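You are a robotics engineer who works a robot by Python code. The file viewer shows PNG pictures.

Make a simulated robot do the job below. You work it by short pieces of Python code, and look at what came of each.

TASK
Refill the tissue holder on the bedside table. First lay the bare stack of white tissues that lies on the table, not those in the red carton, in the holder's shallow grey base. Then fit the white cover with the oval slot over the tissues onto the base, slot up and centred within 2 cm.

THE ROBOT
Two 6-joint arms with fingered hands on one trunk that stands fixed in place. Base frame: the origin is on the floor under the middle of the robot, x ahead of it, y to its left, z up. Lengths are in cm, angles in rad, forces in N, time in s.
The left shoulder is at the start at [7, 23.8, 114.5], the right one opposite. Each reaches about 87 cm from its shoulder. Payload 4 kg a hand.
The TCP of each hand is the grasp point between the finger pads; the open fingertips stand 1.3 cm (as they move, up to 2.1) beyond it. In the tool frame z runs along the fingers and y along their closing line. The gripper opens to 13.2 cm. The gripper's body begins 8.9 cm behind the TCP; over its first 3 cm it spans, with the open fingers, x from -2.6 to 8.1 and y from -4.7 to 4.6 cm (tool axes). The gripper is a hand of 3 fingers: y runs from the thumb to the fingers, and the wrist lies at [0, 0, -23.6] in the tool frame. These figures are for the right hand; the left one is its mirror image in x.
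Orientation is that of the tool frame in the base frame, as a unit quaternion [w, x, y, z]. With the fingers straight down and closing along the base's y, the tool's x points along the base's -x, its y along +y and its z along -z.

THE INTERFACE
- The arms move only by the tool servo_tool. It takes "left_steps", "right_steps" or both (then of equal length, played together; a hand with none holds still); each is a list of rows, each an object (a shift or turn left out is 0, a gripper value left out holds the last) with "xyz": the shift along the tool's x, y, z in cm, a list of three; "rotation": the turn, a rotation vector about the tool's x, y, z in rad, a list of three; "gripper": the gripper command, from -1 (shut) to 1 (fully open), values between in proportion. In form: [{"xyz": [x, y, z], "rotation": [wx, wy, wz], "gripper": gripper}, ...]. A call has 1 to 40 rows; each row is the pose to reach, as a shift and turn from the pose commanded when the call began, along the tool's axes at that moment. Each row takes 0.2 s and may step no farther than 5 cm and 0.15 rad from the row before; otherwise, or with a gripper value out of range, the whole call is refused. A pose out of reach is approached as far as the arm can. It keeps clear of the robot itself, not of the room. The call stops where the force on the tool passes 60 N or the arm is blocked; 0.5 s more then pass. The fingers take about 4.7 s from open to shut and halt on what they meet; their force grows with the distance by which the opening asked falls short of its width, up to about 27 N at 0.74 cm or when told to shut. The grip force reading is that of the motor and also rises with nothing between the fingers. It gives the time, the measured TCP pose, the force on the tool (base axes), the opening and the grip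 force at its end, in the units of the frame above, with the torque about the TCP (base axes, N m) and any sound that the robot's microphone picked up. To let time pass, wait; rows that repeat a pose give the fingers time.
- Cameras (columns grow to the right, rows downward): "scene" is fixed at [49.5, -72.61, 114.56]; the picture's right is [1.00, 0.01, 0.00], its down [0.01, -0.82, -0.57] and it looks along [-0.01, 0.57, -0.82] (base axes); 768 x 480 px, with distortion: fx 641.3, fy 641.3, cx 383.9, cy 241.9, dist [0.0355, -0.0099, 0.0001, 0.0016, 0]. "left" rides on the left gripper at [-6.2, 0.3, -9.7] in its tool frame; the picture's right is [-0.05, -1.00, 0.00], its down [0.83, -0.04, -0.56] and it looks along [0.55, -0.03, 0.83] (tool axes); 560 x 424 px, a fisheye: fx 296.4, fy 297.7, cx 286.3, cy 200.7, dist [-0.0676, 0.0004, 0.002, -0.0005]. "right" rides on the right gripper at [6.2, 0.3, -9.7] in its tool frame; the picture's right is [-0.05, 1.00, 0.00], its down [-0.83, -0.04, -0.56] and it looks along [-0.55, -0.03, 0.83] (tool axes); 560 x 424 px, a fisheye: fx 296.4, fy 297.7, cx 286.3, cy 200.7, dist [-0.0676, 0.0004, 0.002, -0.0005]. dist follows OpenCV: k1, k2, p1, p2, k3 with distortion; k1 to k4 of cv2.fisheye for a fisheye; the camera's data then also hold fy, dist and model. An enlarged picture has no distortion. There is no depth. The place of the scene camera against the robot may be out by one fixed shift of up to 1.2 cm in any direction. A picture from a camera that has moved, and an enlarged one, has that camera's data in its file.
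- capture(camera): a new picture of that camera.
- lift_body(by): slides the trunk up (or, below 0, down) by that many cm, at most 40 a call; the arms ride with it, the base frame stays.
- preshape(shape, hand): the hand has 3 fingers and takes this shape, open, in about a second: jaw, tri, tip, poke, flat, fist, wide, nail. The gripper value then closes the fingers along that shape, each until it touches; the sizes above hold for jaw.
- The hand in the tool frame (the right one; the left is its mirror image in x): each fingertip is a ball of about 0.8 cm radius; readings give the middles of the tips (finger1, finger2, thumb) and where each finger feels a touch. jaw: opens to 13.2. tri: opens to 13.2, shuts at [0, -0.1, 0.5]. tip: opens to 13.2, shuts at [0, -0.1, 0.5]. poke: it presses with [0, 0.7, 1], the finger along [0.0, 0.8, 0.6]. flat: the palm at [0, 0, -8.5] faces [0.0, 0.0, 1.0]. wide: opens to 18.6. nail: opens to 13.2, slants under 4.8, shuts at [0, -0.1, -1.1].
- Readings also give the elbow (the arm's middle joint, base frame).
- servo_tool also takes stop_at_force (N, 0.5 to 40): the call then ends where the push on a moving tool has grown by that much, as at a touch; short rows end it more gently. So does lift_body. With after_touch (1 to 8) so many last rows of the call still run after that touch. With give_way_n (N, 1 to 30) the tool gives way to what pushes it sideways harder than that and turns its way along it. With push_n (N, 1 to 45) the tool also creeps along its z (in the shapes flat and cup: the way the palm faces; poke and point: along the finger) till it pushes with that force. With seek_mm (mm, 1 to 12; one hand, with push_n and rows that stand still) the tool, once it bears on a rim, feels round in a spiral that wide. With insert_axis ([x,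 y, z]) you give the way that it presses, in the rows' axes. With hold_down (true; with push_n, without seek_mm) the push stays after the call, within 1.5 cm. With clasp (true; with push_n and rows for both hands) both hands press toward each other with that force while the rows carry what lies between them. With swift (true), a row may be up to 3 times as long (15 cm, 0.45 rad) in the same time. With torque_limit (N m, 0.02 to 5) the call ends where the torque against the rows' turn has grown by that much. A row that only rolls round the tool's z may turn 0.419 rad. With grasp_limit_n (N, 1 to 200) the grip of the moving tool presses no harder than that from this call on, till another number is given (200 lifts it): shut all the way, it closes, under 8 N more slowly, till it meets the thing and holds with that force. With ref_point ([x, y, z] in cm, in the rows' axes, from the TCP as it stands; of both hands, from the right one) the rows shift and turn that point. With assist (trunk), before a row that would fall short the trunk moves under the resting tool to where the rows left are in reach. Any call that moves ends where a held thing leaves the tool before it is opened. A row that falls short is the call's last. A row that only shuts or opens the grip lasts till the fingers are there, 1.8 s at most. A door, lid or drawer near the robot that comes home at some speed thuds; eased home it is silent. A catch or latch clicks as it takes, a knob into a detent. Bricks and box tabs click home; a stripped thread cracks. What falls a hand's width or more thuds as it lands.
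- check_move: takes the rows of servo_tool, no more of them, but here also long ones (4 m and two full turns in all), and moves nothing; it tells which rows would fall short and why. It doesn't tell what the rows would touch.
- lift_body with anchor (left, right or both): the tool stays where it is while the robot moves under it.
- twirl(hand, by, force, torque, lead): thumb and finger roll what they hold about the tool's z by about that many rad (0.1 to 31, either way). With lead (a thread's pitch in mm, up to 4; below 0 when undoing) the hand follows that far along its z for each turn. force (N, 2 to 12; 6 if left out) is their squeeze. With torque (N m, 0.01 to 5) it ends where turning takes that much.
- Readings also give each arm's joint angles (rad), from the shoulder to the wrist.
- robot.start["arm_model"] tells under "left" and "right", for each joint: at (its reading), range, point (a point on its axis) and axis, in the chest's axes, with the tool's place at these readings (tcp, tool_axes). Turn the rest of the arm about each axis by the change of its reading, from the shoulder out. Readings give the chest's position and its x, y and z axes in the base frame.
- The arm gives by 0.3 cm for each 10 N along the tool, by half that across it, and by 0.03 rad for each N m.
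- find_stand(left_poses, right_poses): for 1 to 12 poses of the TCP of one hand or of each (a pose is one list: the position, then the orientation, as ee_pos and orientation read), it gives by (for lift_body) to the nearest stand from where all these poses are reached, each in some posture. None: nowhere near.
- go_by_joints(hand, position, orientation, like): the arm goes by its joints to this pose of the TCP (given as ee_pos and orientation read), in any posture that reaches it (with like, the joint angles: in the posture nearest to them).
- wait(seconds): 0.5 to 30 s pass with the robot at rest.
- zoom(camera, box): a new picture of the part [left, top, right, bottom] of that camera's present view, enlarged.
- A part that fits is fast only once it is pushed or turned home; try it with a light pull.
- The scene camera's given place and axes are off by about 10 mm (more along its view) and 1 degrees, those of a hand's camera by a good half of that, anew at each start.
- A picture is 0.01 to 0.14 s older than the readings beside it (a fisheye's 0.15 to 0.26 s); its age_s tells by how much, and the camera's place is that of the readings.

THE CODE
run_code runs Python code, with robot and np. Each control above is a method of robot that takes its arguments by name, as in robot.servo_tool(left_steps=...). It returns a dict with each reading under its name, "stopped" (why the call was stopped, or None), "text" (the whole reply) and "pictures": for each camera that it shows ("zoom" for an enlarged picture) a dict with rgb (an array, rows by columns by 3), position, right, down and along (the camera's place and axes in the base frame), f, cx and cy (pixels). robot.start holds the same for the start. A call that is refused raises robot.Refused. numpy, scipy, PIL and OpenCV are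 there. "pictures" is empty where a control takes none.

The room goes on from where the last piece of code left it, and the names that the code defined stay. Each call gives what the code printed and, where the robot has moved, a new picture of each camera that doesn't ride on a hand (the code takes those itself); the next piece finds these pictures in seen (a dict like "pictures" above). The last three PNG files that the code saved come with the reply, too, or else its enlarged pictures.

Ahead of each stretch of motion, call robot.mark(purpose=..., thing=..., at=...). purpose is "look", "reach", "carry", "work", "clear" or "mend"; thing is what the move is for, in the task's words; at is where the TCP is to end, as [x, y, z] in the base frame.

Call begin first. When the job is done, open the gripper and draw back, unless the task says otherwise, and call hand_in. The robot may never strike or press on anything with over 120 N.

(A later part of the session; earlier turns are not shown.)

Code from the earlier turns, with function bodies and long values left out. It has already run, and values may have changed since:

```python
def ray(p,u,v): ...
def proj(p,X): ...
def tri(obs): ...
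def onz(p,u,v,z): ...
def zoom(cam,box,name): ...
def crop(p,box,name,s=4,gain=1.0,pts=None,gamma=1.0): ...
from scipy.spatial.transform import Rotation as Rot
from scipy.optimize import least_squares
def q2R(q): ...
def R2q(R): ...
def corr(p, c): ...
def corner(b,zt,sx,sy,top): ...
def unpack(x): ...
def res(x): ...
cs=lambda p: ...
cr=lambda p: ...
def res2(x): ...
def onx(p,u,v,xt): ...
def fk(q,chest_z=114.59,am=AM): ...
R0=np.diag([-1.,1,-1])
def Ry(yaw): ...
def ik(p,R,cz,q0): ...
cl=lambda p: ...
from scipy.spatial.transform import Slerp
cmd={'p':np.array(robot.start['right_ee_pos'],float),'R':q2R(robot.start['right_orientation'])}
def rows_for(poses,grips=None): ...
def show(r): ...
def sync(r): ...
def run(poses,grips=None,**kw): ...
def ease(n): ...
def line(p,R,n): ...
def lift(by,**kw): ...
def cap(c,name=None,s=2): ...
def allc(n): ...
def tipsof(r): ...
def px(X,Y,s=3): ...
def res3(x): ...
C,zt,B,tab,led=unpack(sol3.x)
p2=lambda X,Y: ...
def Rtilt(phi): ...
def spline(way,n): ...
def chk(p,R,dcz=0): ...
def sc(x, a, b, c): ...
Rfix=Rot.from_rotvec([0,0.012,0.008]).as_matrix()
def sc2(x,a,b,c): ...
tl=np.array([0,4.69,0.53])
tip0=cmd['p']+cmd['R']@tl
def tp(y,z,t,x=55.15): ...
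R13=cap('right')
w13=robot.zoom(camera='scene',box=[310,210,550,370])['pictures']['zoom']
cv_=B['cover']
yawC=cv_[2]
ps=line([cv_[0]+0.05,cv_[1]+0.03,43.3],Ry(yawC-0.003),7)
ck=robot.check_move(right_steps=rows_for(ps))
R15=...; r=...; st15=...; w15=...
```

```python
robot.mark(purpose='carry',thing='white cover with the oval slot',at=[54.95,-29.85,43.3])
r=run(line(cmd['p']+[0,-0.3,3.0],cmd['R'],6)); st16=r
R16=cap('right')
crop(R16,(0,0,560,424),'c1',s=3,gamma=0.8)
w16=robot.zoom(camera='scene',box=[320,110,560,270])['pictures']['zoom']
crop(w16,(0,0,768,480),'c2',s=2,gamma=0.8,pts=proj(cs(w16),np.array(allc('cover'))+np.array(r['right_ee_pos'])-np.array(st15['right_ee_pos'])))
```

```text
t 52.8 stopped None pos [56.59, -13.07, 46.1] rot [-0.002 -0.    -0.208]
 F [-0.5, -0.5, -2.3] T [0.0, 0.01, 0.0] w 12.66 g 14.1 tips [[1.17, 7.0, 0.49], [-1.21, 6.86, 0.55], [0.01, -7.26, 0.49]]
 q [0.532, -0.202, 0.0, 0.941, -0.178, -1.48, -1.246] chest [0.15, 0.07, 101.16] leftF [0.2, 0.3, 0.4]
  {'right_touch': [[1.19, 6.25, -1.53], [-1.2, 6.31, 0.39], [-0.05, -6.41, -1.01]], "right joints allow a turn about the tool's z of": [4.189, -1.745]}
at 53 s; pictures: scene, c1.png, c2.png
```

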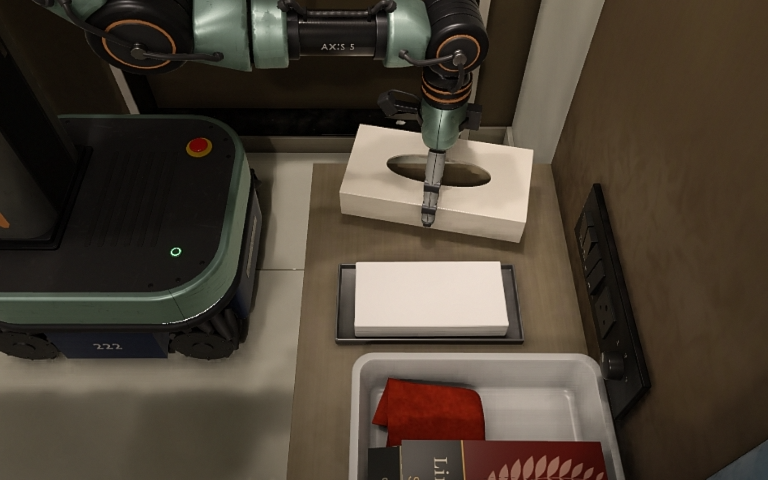

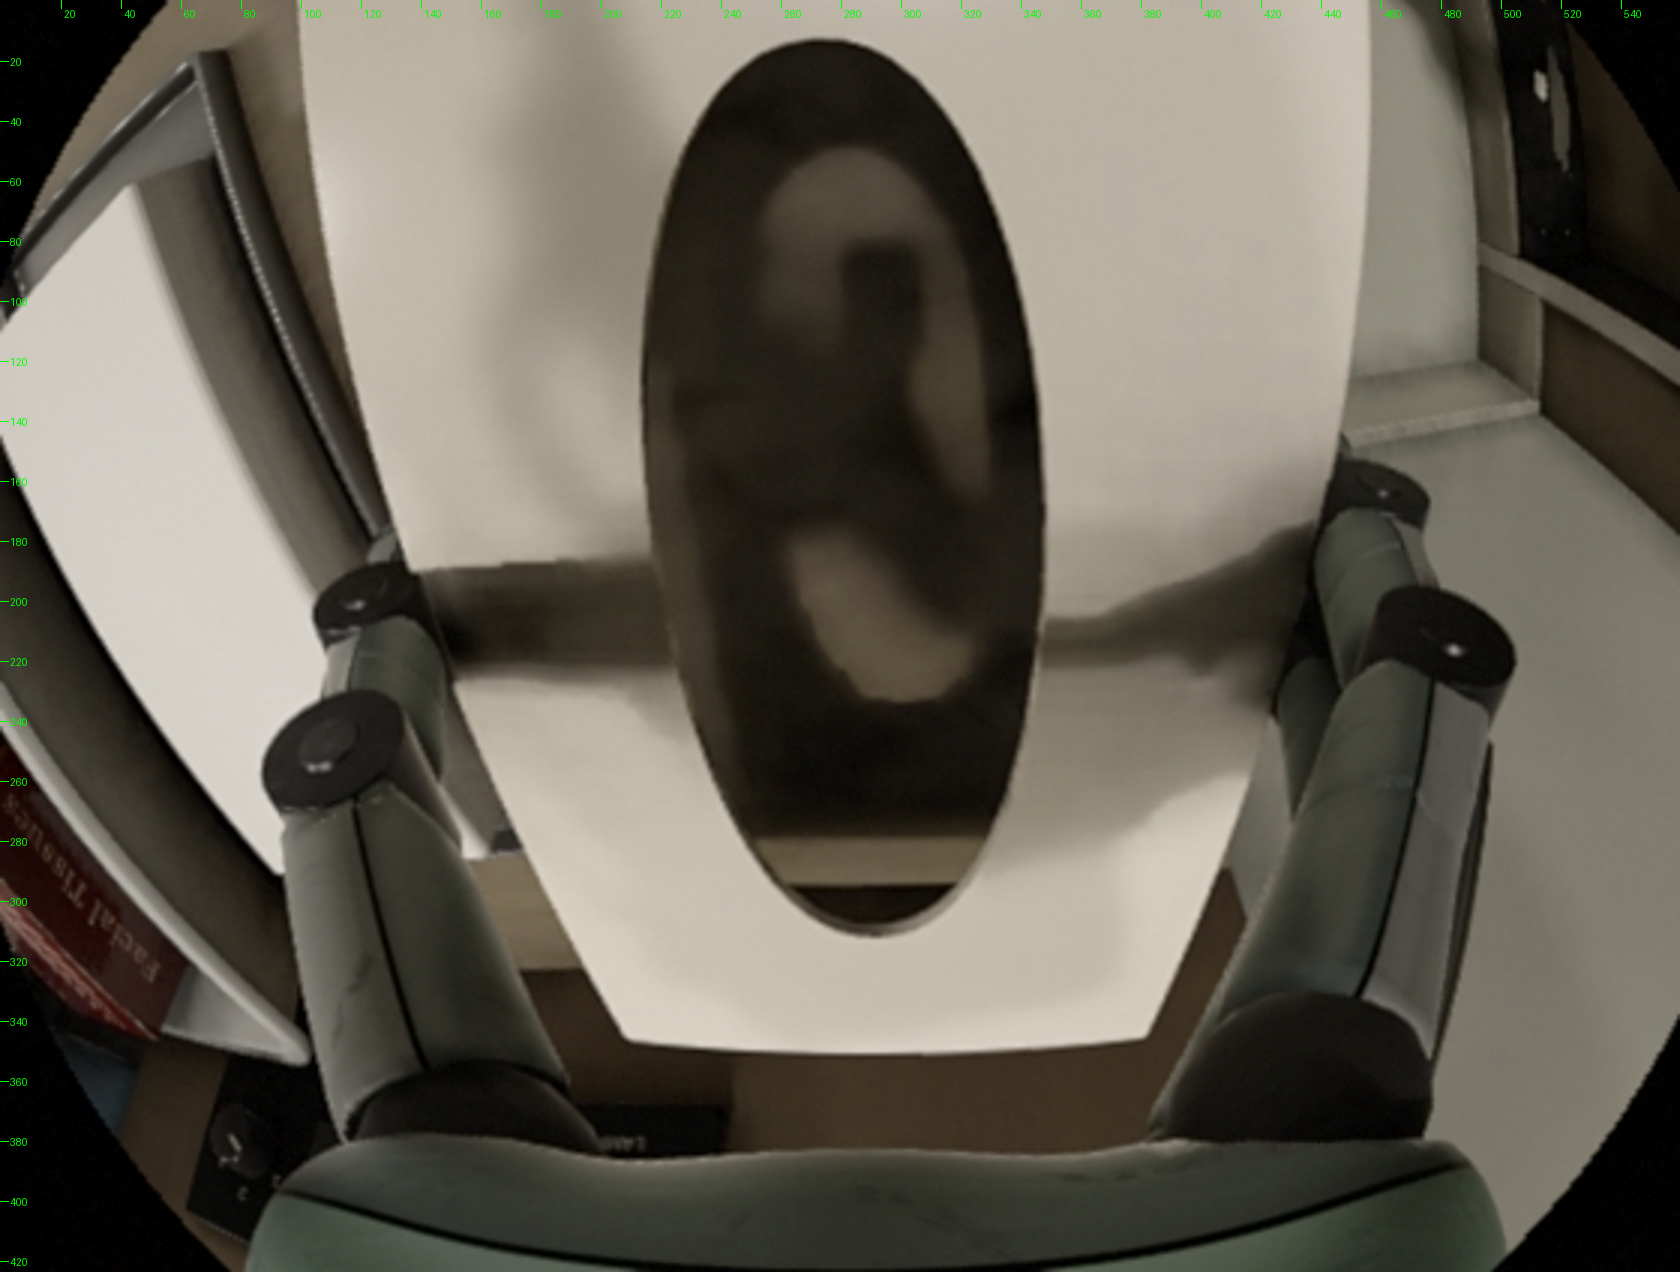

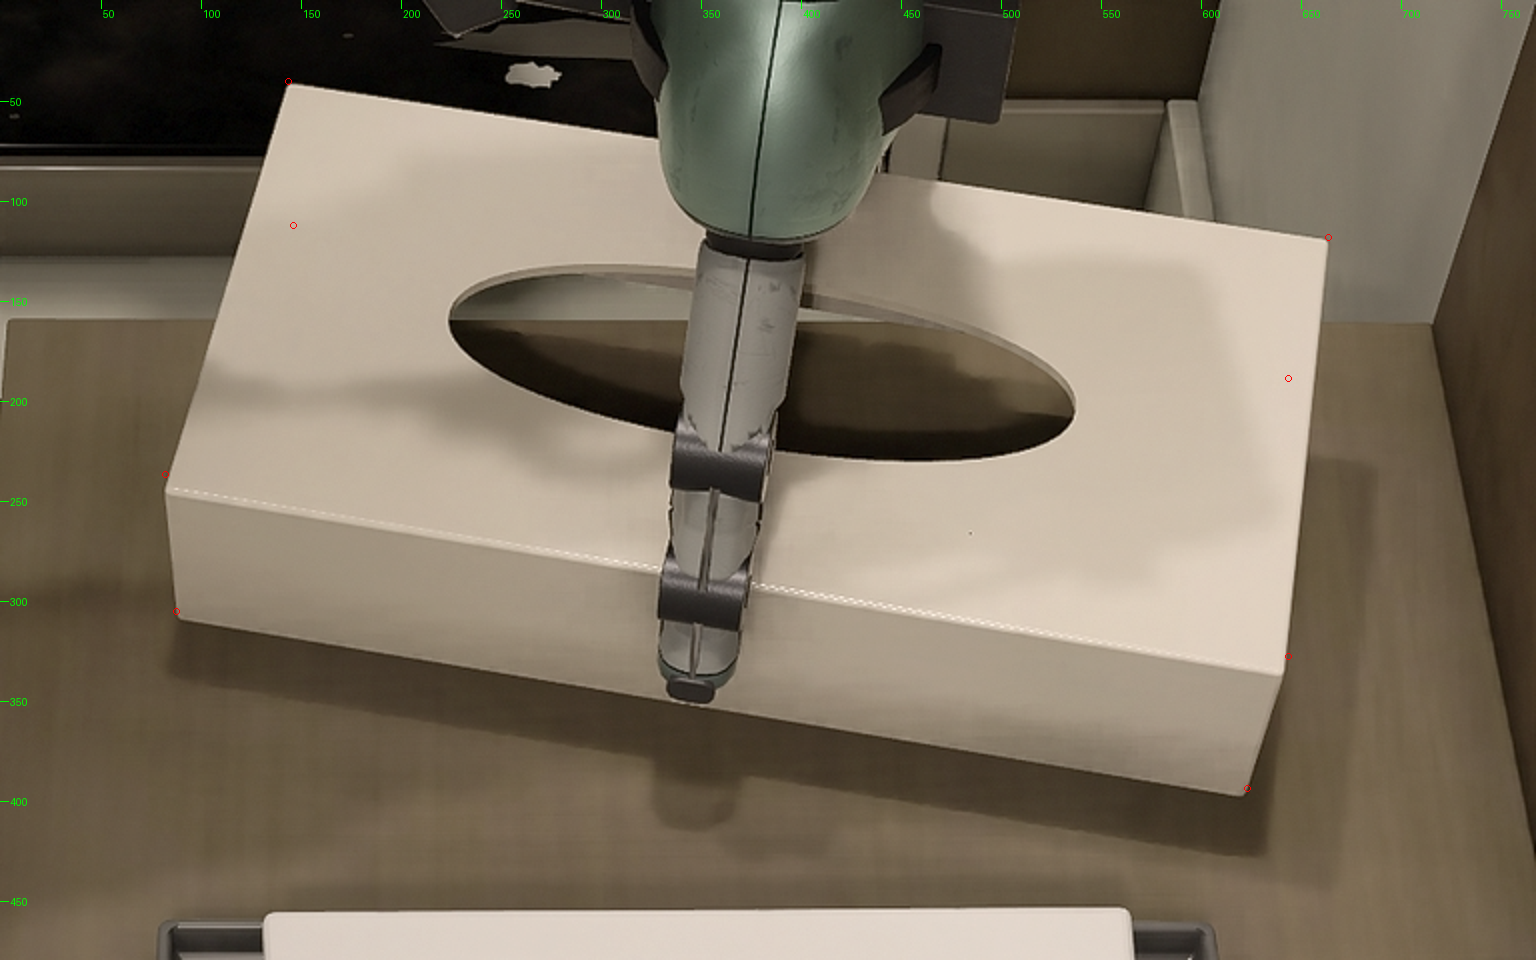

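```python
Lc,Wc,Hc=cv_[3:6]
def cc(x,a,b,t): return x[:3]+Rot.from_rotvec(x[3:6]).as_matrix()@np.array([a*Lc/2,b*Wc/2,t*Hc])
def fitc(ob,x0):
    s=least_squares(lambda x:np.concatenate([proj(p,cc(x,*k))[0]-uv for p,k,uv in ob]),x0)
    print('cover',s.x,np.round(s.fun,1)); return s.x
K6=[(-1,1,1),(1,1,1),(-1,-1,1),(1,-1,1),(-1,-1,0),(1,-1,0)]
x15=fitc([(cs(w15),k,p2(*uv)) for k,uv in zip(K6,[(290,160),(1302,315),(170,551),(1263,731),(181,679),(1224,853)])]+[(cr(R15),(1,-1,1),px(626,1053)),(cr(R15),(1,1,1),px(1147,1038))],np.r_[56.7,-12.7,39.6,0,0,-0.2])
x16=fitc([(cs(w16),k,p2(*uv)) for k,uv in zip(K6,[(288,83),(1328,240),(165,490),(1283,676),(178,618),(1244,797)])]+[(cr(R16),(1,-1,1),px(626,1040)),(cr(R16),(1,1,1),px(1147,1037))],np.r_[56.7,-13,42.4,0,0,-0.2])
bs=B['base']
def target(xc,goal,yaw=0.002):
    # commanded TCP pose that takes the cover from its fitted pose to the goal
    D=Rot.from_rotvec([0,0,yaw]).as_matrix()@Rot.from_rotvec(xc[3:6]).as_matrix().T
    return np.array(goal)+D@(cmd['p']-xc[:3]),D@cmd['R']
pT,RT=target(x16,[bs[0],bs[1],43.6])
print(pT,Rot.from_matrix(RT@R0.T).as_euler('xyz'))
sl=Slerp([0,1],Rot.from_matrix([cmd['R'],RT]))
ps=spline([([56.55,-15,48.1],sl(0.15).as_matrix()),([55.7,-23,48.6],sl(0.7).as_matrix()),(pT,RT)],16)
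ck=robot.check_move(right_steps=rows_for(ps)); print(ck['text'])
if 'every row is in reach' in ck['text']:
    r=run(ps); st17=r
    R17=cap('right')
    crop(R17,(0,0,560,424),'c1',s=3,gamma=0.8)
    w17=robot.zoom(camera='scene',box=[310,200,550,360])['pictures']['zoom']
    crop(w17,(0,0,768,480),'c2',s=2,gamma=0.8,pts=proj(cs(w17),allc('base')))
```

```text
cover [ 56.677 -12.802  39.688   0.005   0.003  -0.197] [-0.3 -0.2  0.6 -0.9  0.4 -0.2  0.4 -1.1 -0.1  0.4  0.   0.4 -1.3 -1.5
 -0.9 -0.9]
cover [ 56.727 -12.923  42.383   0.039  -0.005  -0.204] [ 0.1 -0.3  1.  -0.1 -0.7 -0.   0.5 -1.2 -0.5  0.6  0.1  0.6 -0.2 -1.4
 -0.1 -0.1]
[ 55.023 -29.763  47.518] [-0.04   0.001  0.002]
max step 1.4167698378398697 0.020380695709644906
every row is in reach
right fingertips at the last pose, as now bent (base frame): [[53.6, -22.9, 46.7], [56.0, -23.0, 46.7], [54.9, -37.1, 47.2]]
t 56.8 stopped None pos [54.86, -29.79, 47.31] rot [-0.044 -0.    -0.004]
 F [0.1, 0.3, -2.6] T [-0.01, 0.01, -0.03] w 12.65 g 14.2 tips [[1.14, 6.91, 0.4], [-1.21, 6.86, 0.55], [0.01, -7.26, 0.49]]
 q [0.438, 0.105, 0.0, 1.145, 0.051, -1.583, -1.613] chest [0.15, 0.01, 101.16] leftF [-0.3, 0.4, -0.2]
  {'right_touch': [[1.09, 6.26, -1.53], [-1.19, 6.29, 0.38], [-0.03, -6.41, -1.0]], "right joints allow a turn about the tool's z of": [4.538, -1.396]}
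at 57 s; pictures: scene, c1.png, c2.png
```

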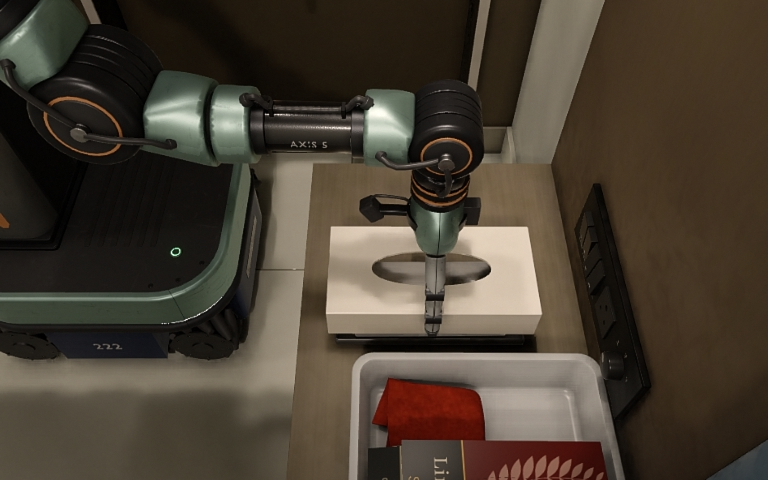

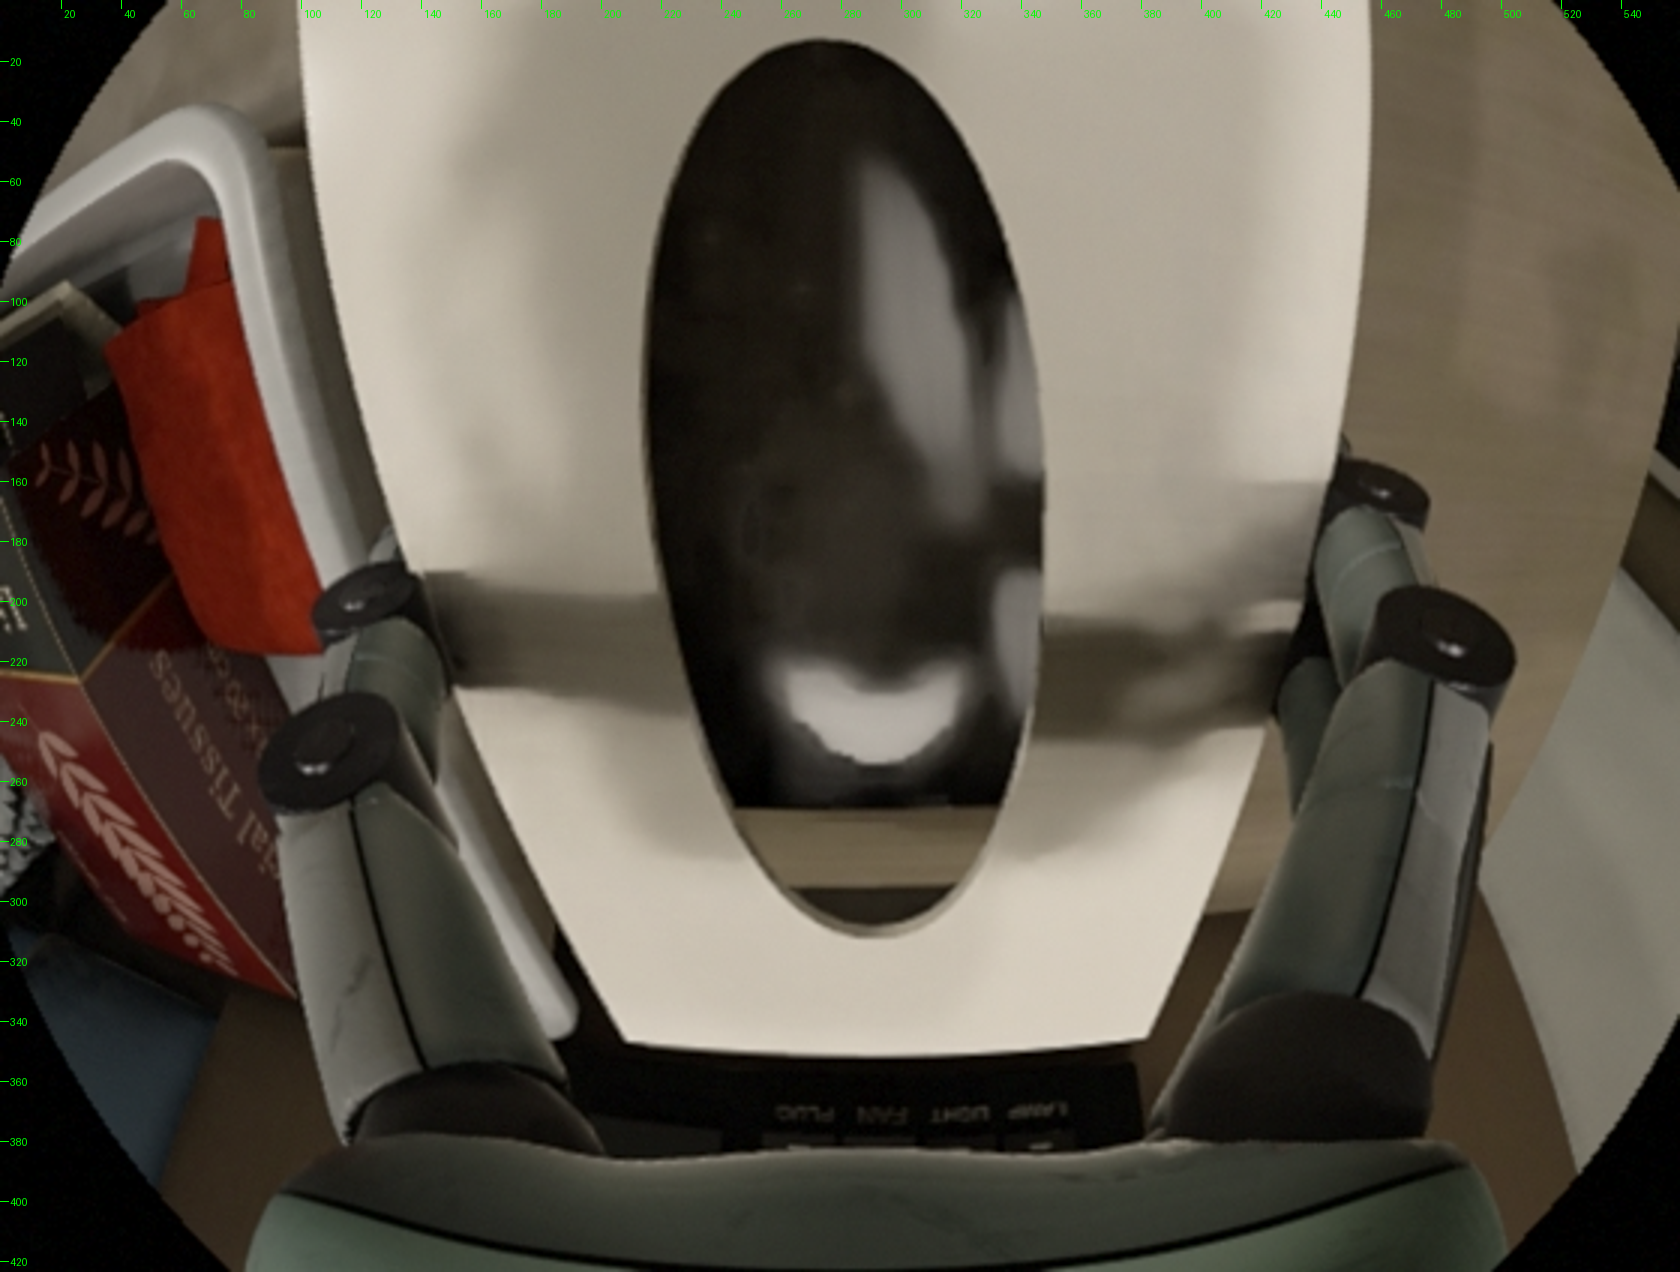

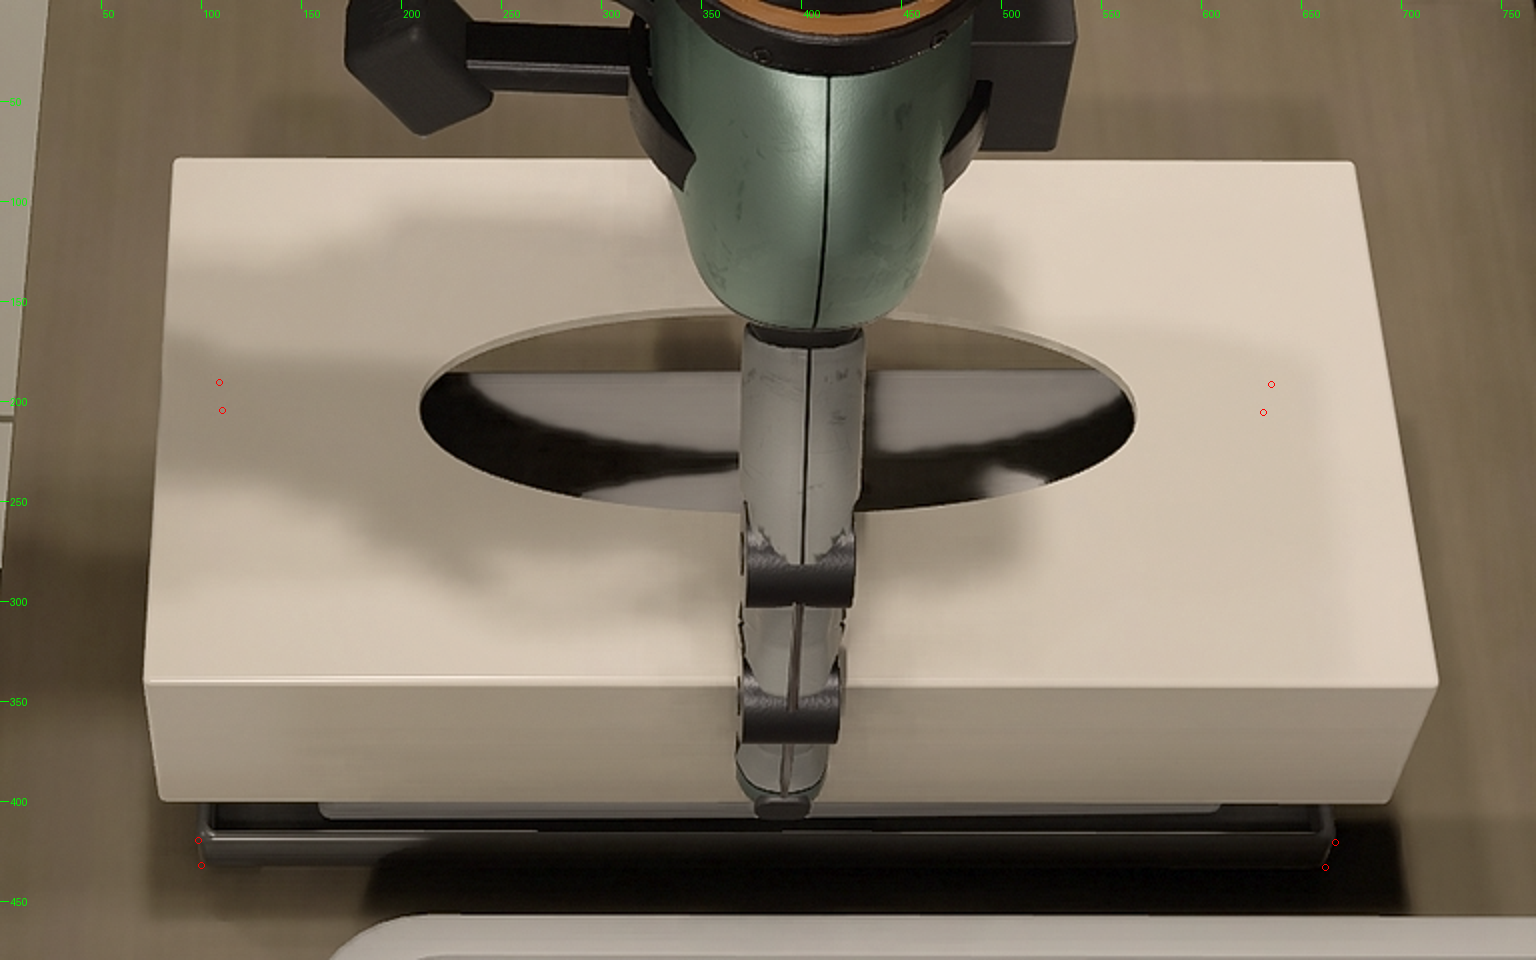

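```python
x17=fitc([(cs(w17),k,p2(*uv)) for k,uv in zip(K6,[(174,157),(1353,161),(143,683),(1439,687),(160,801),(1390,803)])]+[(cr(R17),(1,-1,1),px(626,1042)),(cr(R17),(1,1,1),px(1147,1038))],np.r_[55,-30,43.4,0,0,0])
pT,RT=target(x17,[54.98,-29.83,41.3],yaw=0.001)
print(pT,cmd['p'])
r=run(line(pT,RT,5),stop_at_force=4); st18=r
R18=cap('right')
crop(R18,(0,0,560,424),'c1',s=3,gamma=0.6)
w18=robot.zoom(camera='scene',box=[310,210,550,370])['pictures']['zoom']
goal=np.r_[54.98,-29.83,41.3,0,0,0.001]
crop(w18,(0,0,768,480),'c2',s=2,gamma=0.6,pts=proj(cs(w18),[cc(goal,*k) for k in K6]))
```

```text
cover [ 54.956 -29.741  43.502  -0.003  -0.      0.001] [-0.6  0.1  1.5 -0.7 -0.4 -0.2  0.8 -1.4 -0.3  0.4 -0.   0.1 -1.4 -2.4
 -0.5 -0.9]
[ 55.049 -29.863  45.315] [ 55.023 -29.763  47.518]
t 58.2 stopped None pos [54.7, -29.92, 45.15] rot [-0.044  0.002 -0.004]
 F [-0.2, 1.0, -1.9] T [0.01, 0.01, -0.01] w 12.67 g 13.7 tips [[1.13, 6.93, 0.61], [-1.25, 6.93, 0.69], [0.0, -7.29, 0.49]]
 q [0.445, 0.101, 0.0, 1.068, 0.047, -1.513, -1.616] chest [0.15, 0.01, 101.16] leftF [-0.3, -0.1, -0.2]
  {'right_touch': [[1.13, 6.17, -1.48], [-1.19, 6.23, -1.45], [0.0, -6.46, -1.09]], "right joints allow a turn about the tool's z of": [4.538, -1.396]}
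at 58 s; pictures: scene, c1.png, c2.png
```

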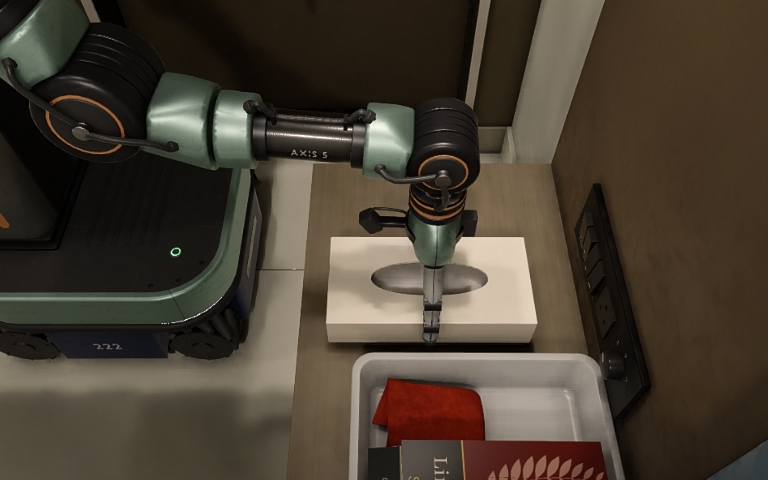

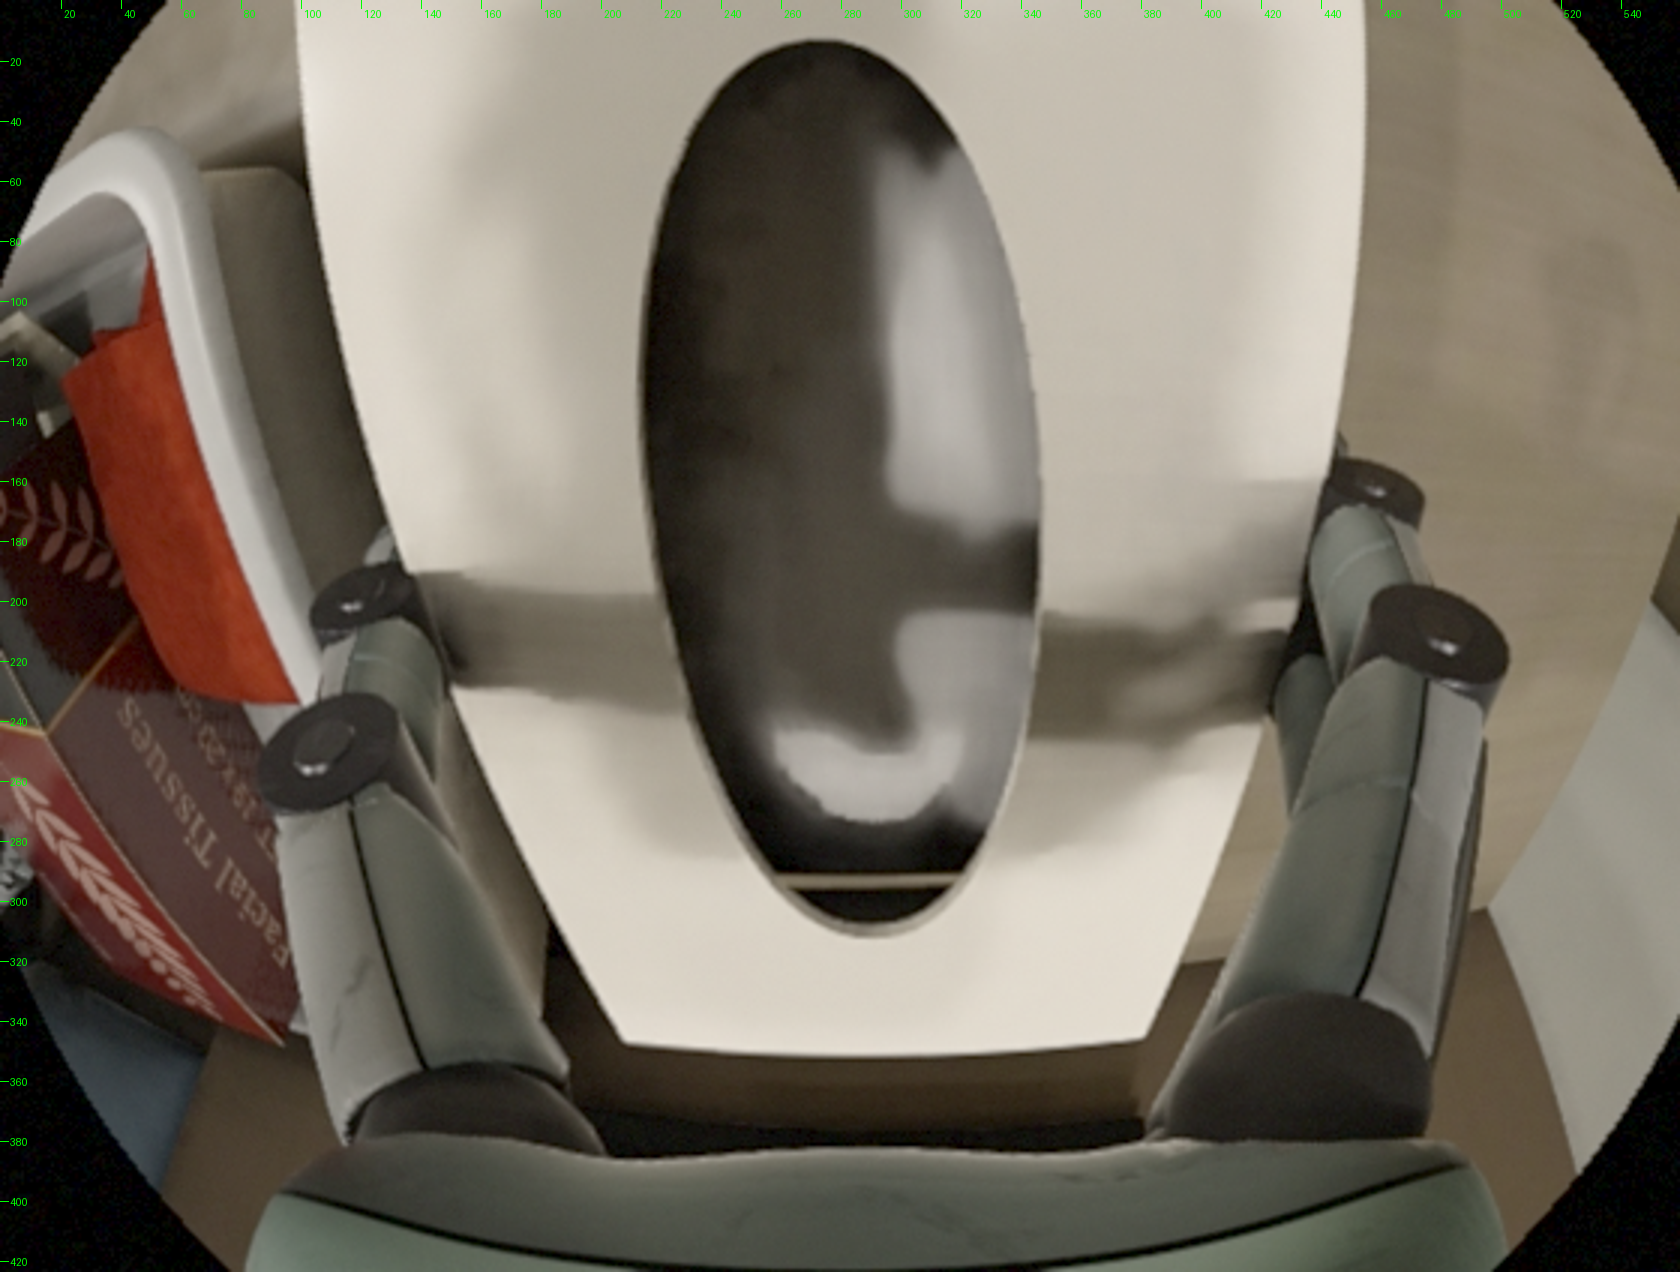

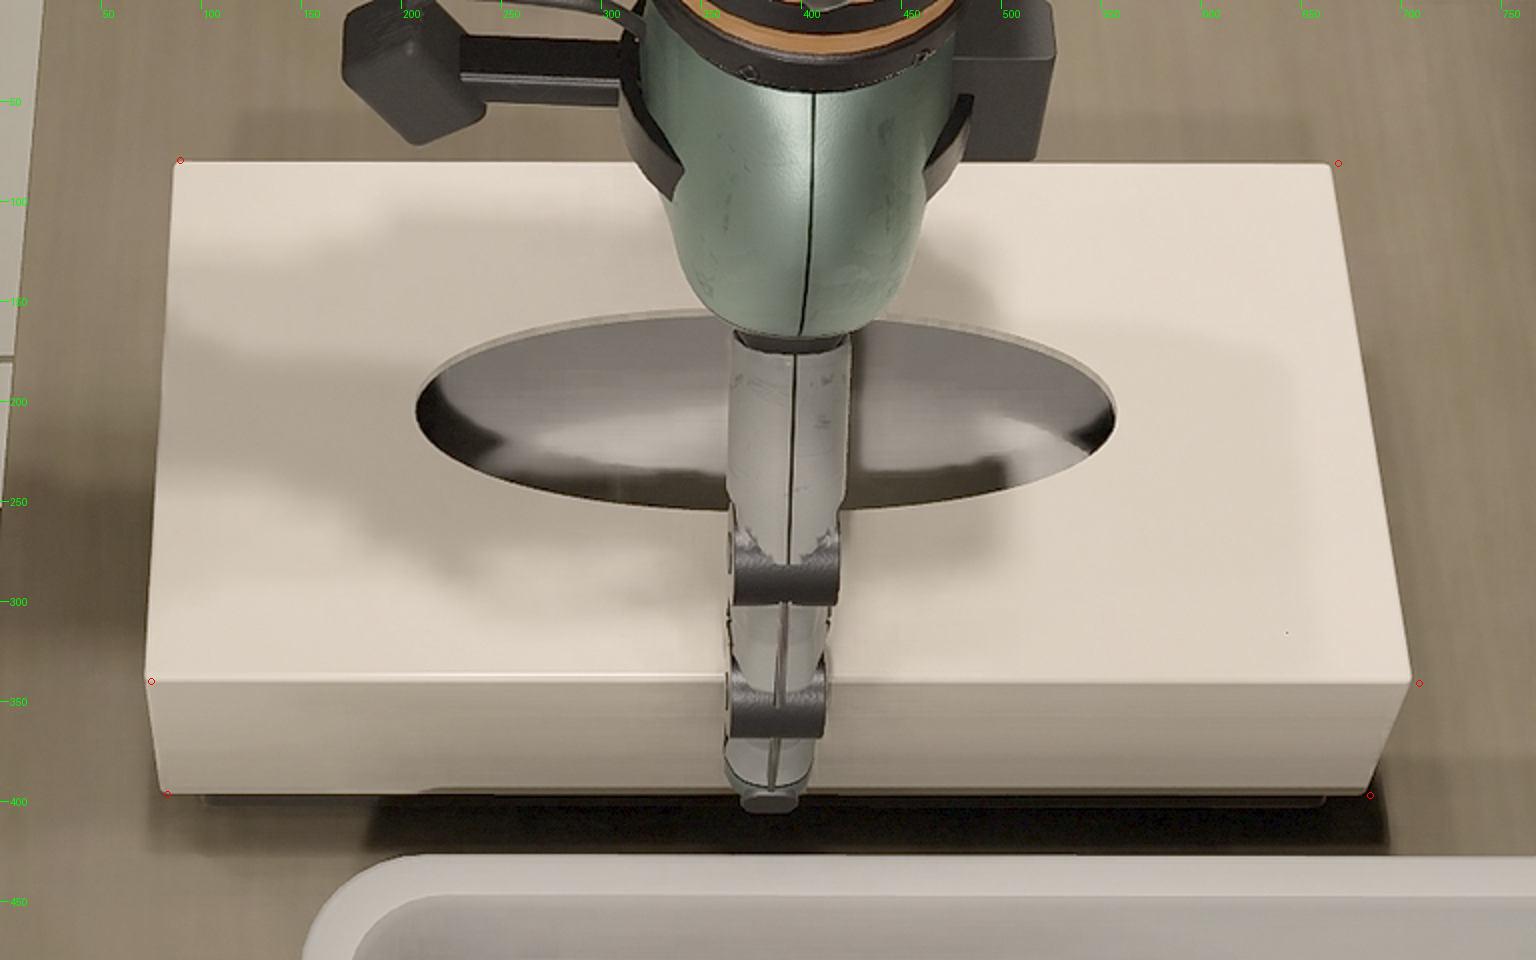

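```python
p0=cmd['p'].copy()
ps=[(p0+[dx,0,-dz],cmd['R']) for dx,dz in [(0.14,0.2),(0.15,0.55),(0.15,0.9),(0.15,1.25),(0.15,1.55),(0.15,1.75),(0.15,1.9)]]
r=run(ps,stop_at_force=4); st19=r
R19=cap('right')
crop(R19,(0,0,560,424),'c1',s=3,gamma=0.6)
w19=robot.zoom(camera='scene',box=[310,210,550,370])['pictures']['zoom']
goal=np.r_[54.98,-29.83,zt,0,0,0.001]
crop(w19,(0,0,768,480),'c2',s=2,gamma=0.6,pts=proj(cs(w19),[cc(goal,*k) for k in K6]))
```

```text
t 60.3 stopped None pos [54.98, -29.94, 43.34] rot [-0.036  0.002 -0.002]
 F [-0.2, -0.3, -0.9] T [0.1, -0.04, 0.01] w 12.67 g 14.1 tips [[1.13, 6.93, 0.61], [-1.25, 6.93, 0.69], [0.0, -7.29, 0.49]]
 q [0.471, 0.103, 0.0, 0.972, 0.056, -1.443, -1.623] chest [0.13, 0.02, 101.16] leftF [-0.6, -0.4, 0.4]
  {'right_touch': [[1.25, 6.27, -1.56], [-1.19, 6.21, -1.45], [-0.09, -6.38, -1.07]], "right joints allow a turn about the tool's z of": [4.538, -1.396]}
at 60 s; pictures: scene, c1.png, c2.png
```

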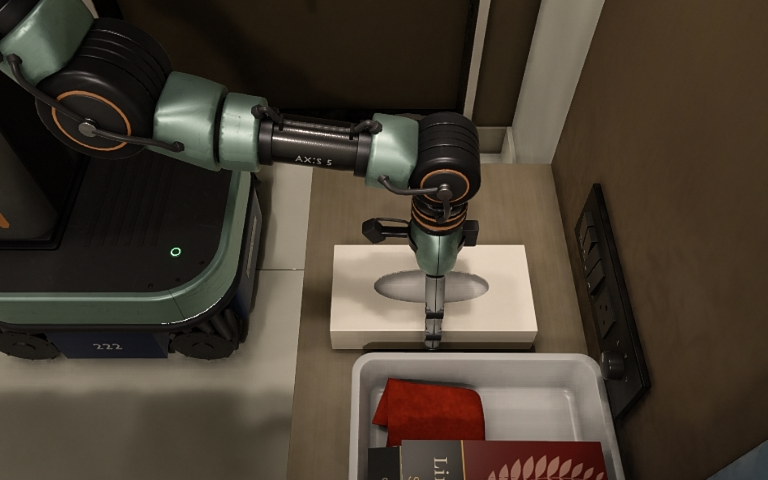

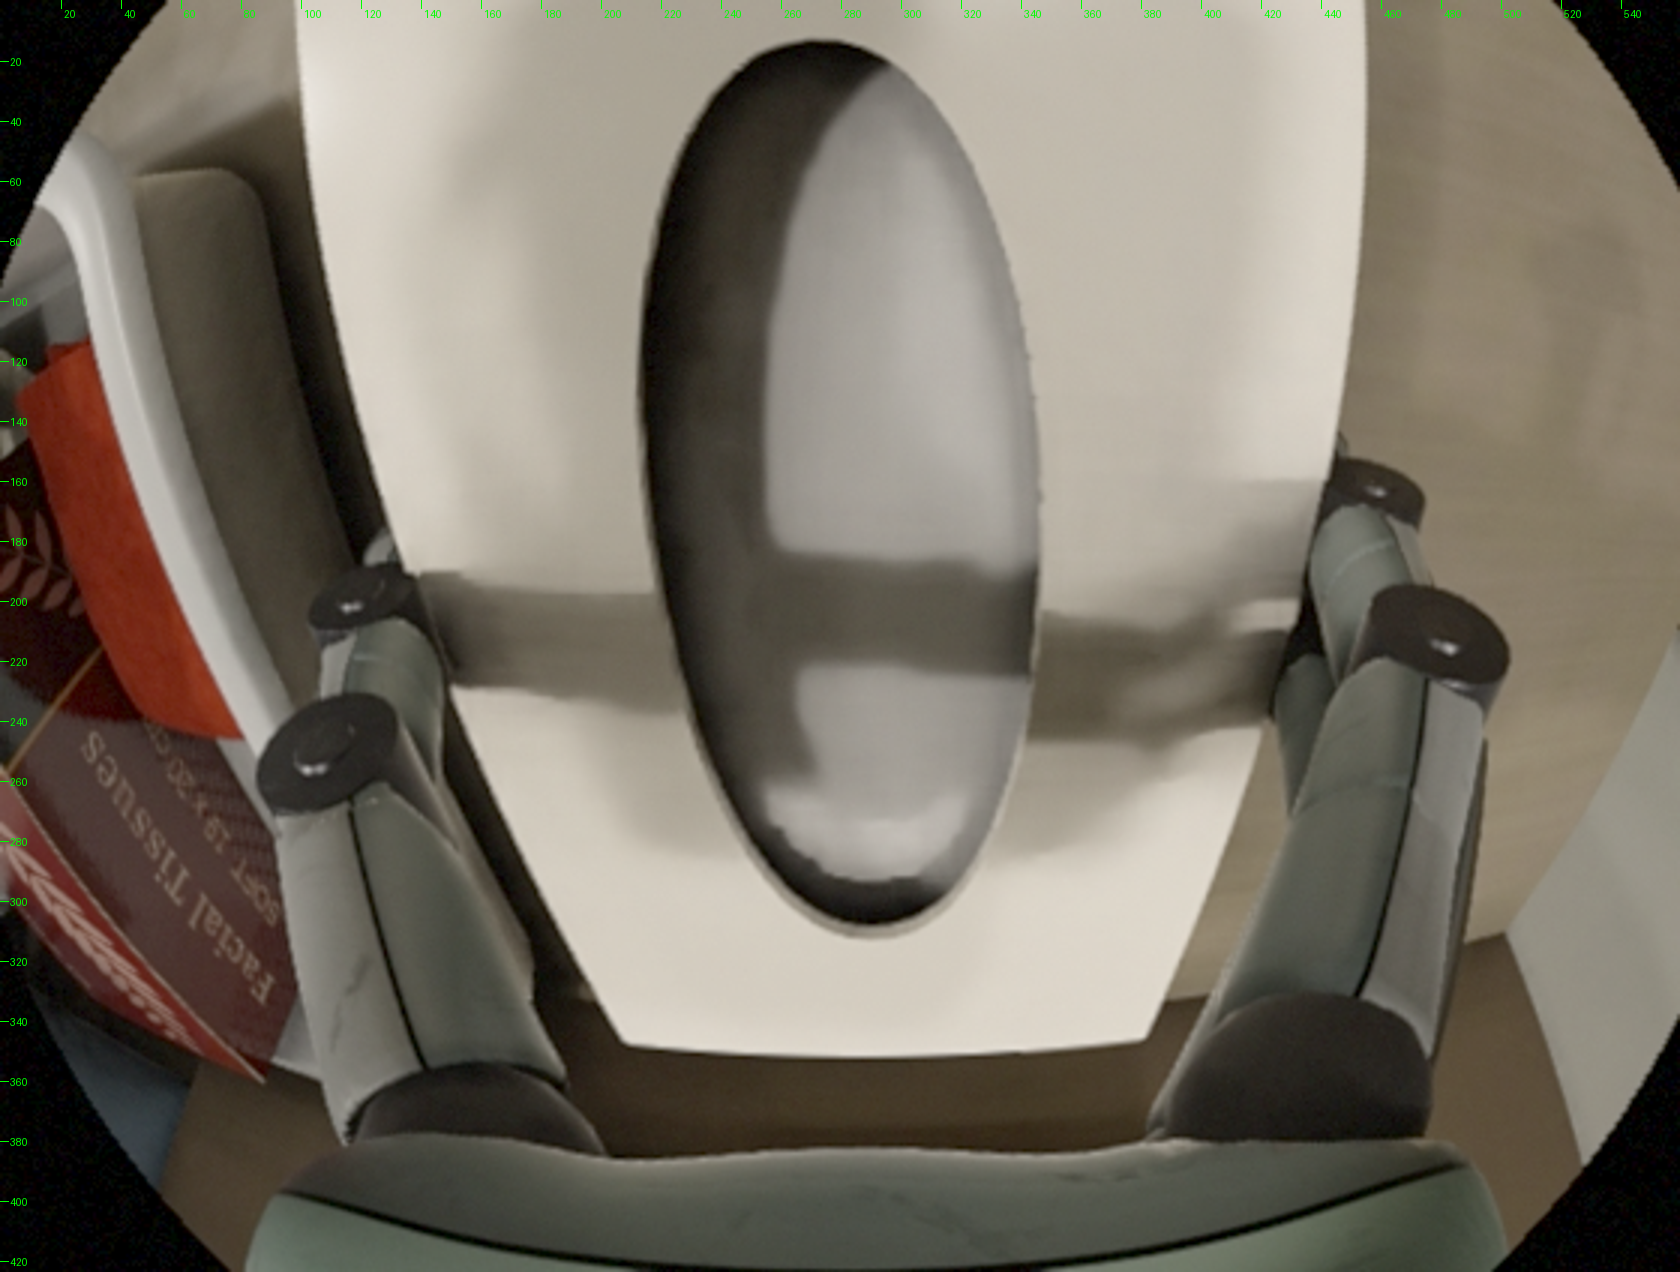

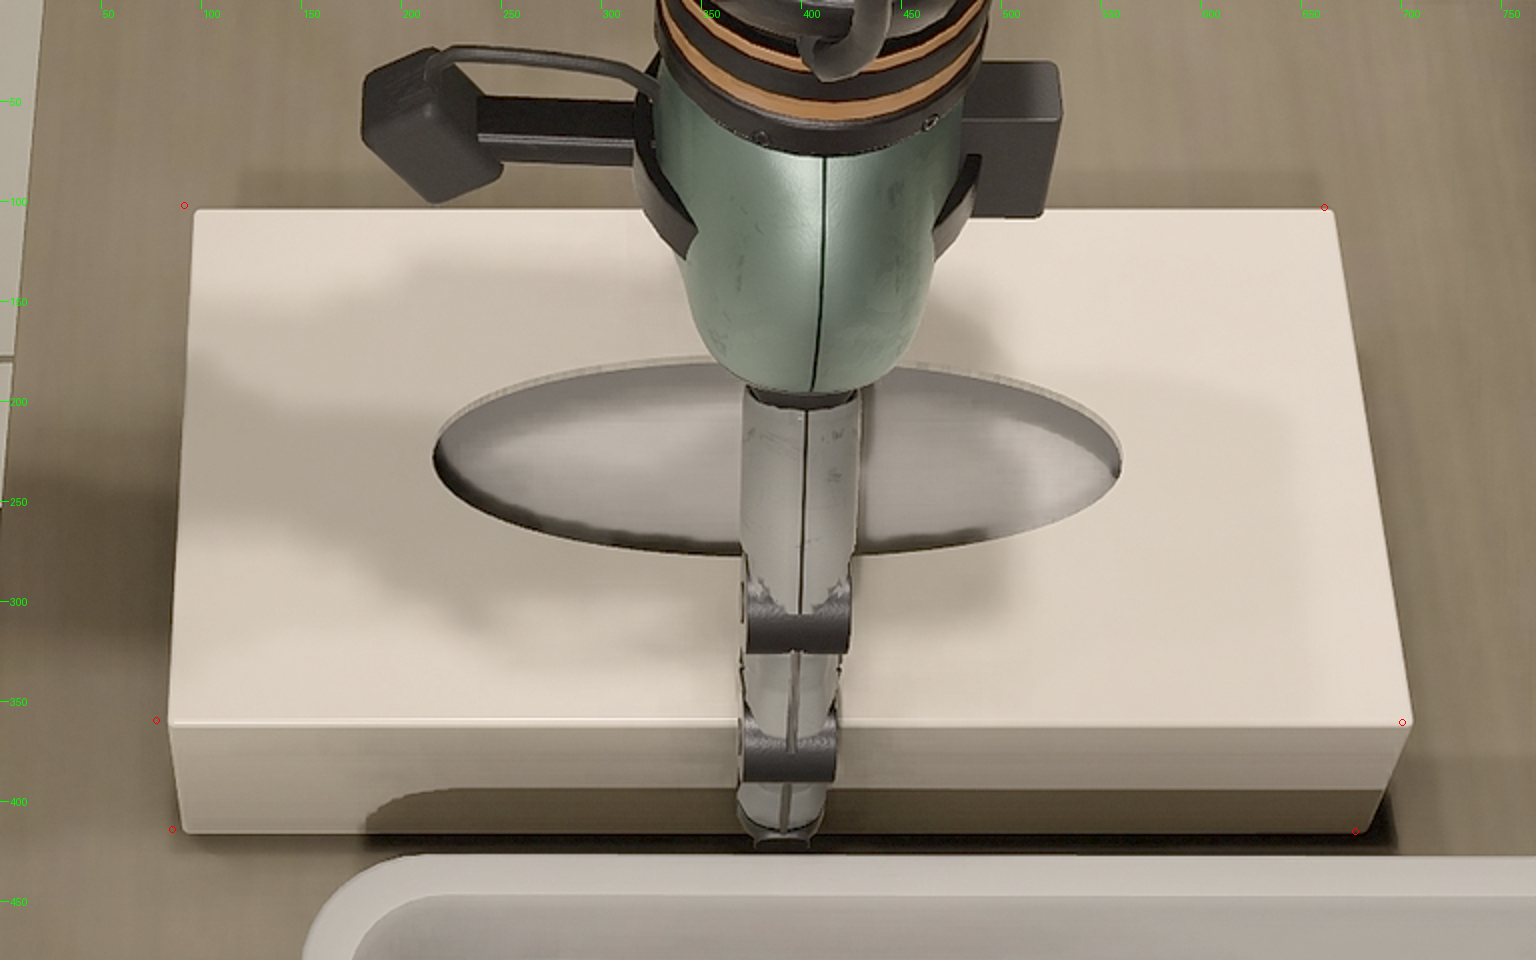

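```python
robot.mark(purpose='clear',thing='white cover with the oval slot',at=[44,-30,57])
r=run([(cmd['p'],cmd['R'])],[0.5])
assert r['right_width']>13.4 and not r['stopped']
p0=cmd['p'].copy()
ps=spline([(p0+[0,0.1,4],cmd['R']),([51.5,-29.8,52.5],Rtilt(0.02)),([44,-30,56],R0)],12)
ck=robot.check_move(right_steps=rows_for(ps)); print(ck['text'])
if 'every row is in reach' in ck['text']:
    r=run(ps); st20=r
    R20=cap('right')
    crop(R20,(0,0,560,424),'c1',s=3,gamma=0.7,pts=proj(cr(R20),[cc(goal,a,b,t) for a in(-1,1) for b in(-1,1) for t in (0,1)]))
    w20=robot.zoom(camera='scene',box=[310,210,550,370])['pictures']['zoom']
    crop(w20,(0,0,768,480),'c2',s=2,gamma=0.7,pts=proj(cs(w20),[cc(goal,*k) for k in K6]))
```

```text
t 61.7 stopped None pos [55.13, -30.06, 43.45] rot [-0.04  0.    0.  ]
 F [0.1, -0.3, -0.8] T [0.01, 0.0, 0.0] w 13.68 g 0.0 tips [[1.21, 7.84, 0.35], [-1.2, 7.79, 0.29], [0.06, -7.89, 0.21]]
 q [0.473, 0.101, 0.0, 0.967, 0.051, -1.44, -1.621] chest [0.13, 0.02, 101.16] leftF [0.7, 0.2, 1.0]
  {'left_mean force': [0.01, -0.07, -0.15], 'right_mean force': [-0.3, 0.07, 0.22], "right joints allow a turn about the tool's z of": [4.538, -1.396]}
max step 2.07829575772508 0.006839663017282511
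every row is in reach
right fingertips at the last pose, as now bent (base frame): [[42.6, -22.3, 55.6], [45.0, -22.3, 55.6], [43.8, -38.0, 55.7]]
t 64.6 stopped None pos [43.62, -29.97, 55.98] rot [-0.004 -0.008 -0.002]
 F [0.2, 0.3, 0.6] T [0.01, 0.03, -0.01] w 13.69 g 0.0 tips [[1.21, 7.84, 0.35], [-1.2, 7.79, 0.29], [0.06, -7.89, 0.21]]
 q [0.101, 0.243, 0.0, 1.862, 0.258, -1.948, -1.496] chest [0.1, -0.04, 101.23] leftF [-1.1, 0.1, 0.2]
  {"right joints allow a turn about the tool's z of": [4.363, -1.396]}
at 65 s; pictures: scene, c1.png, c2.png
```

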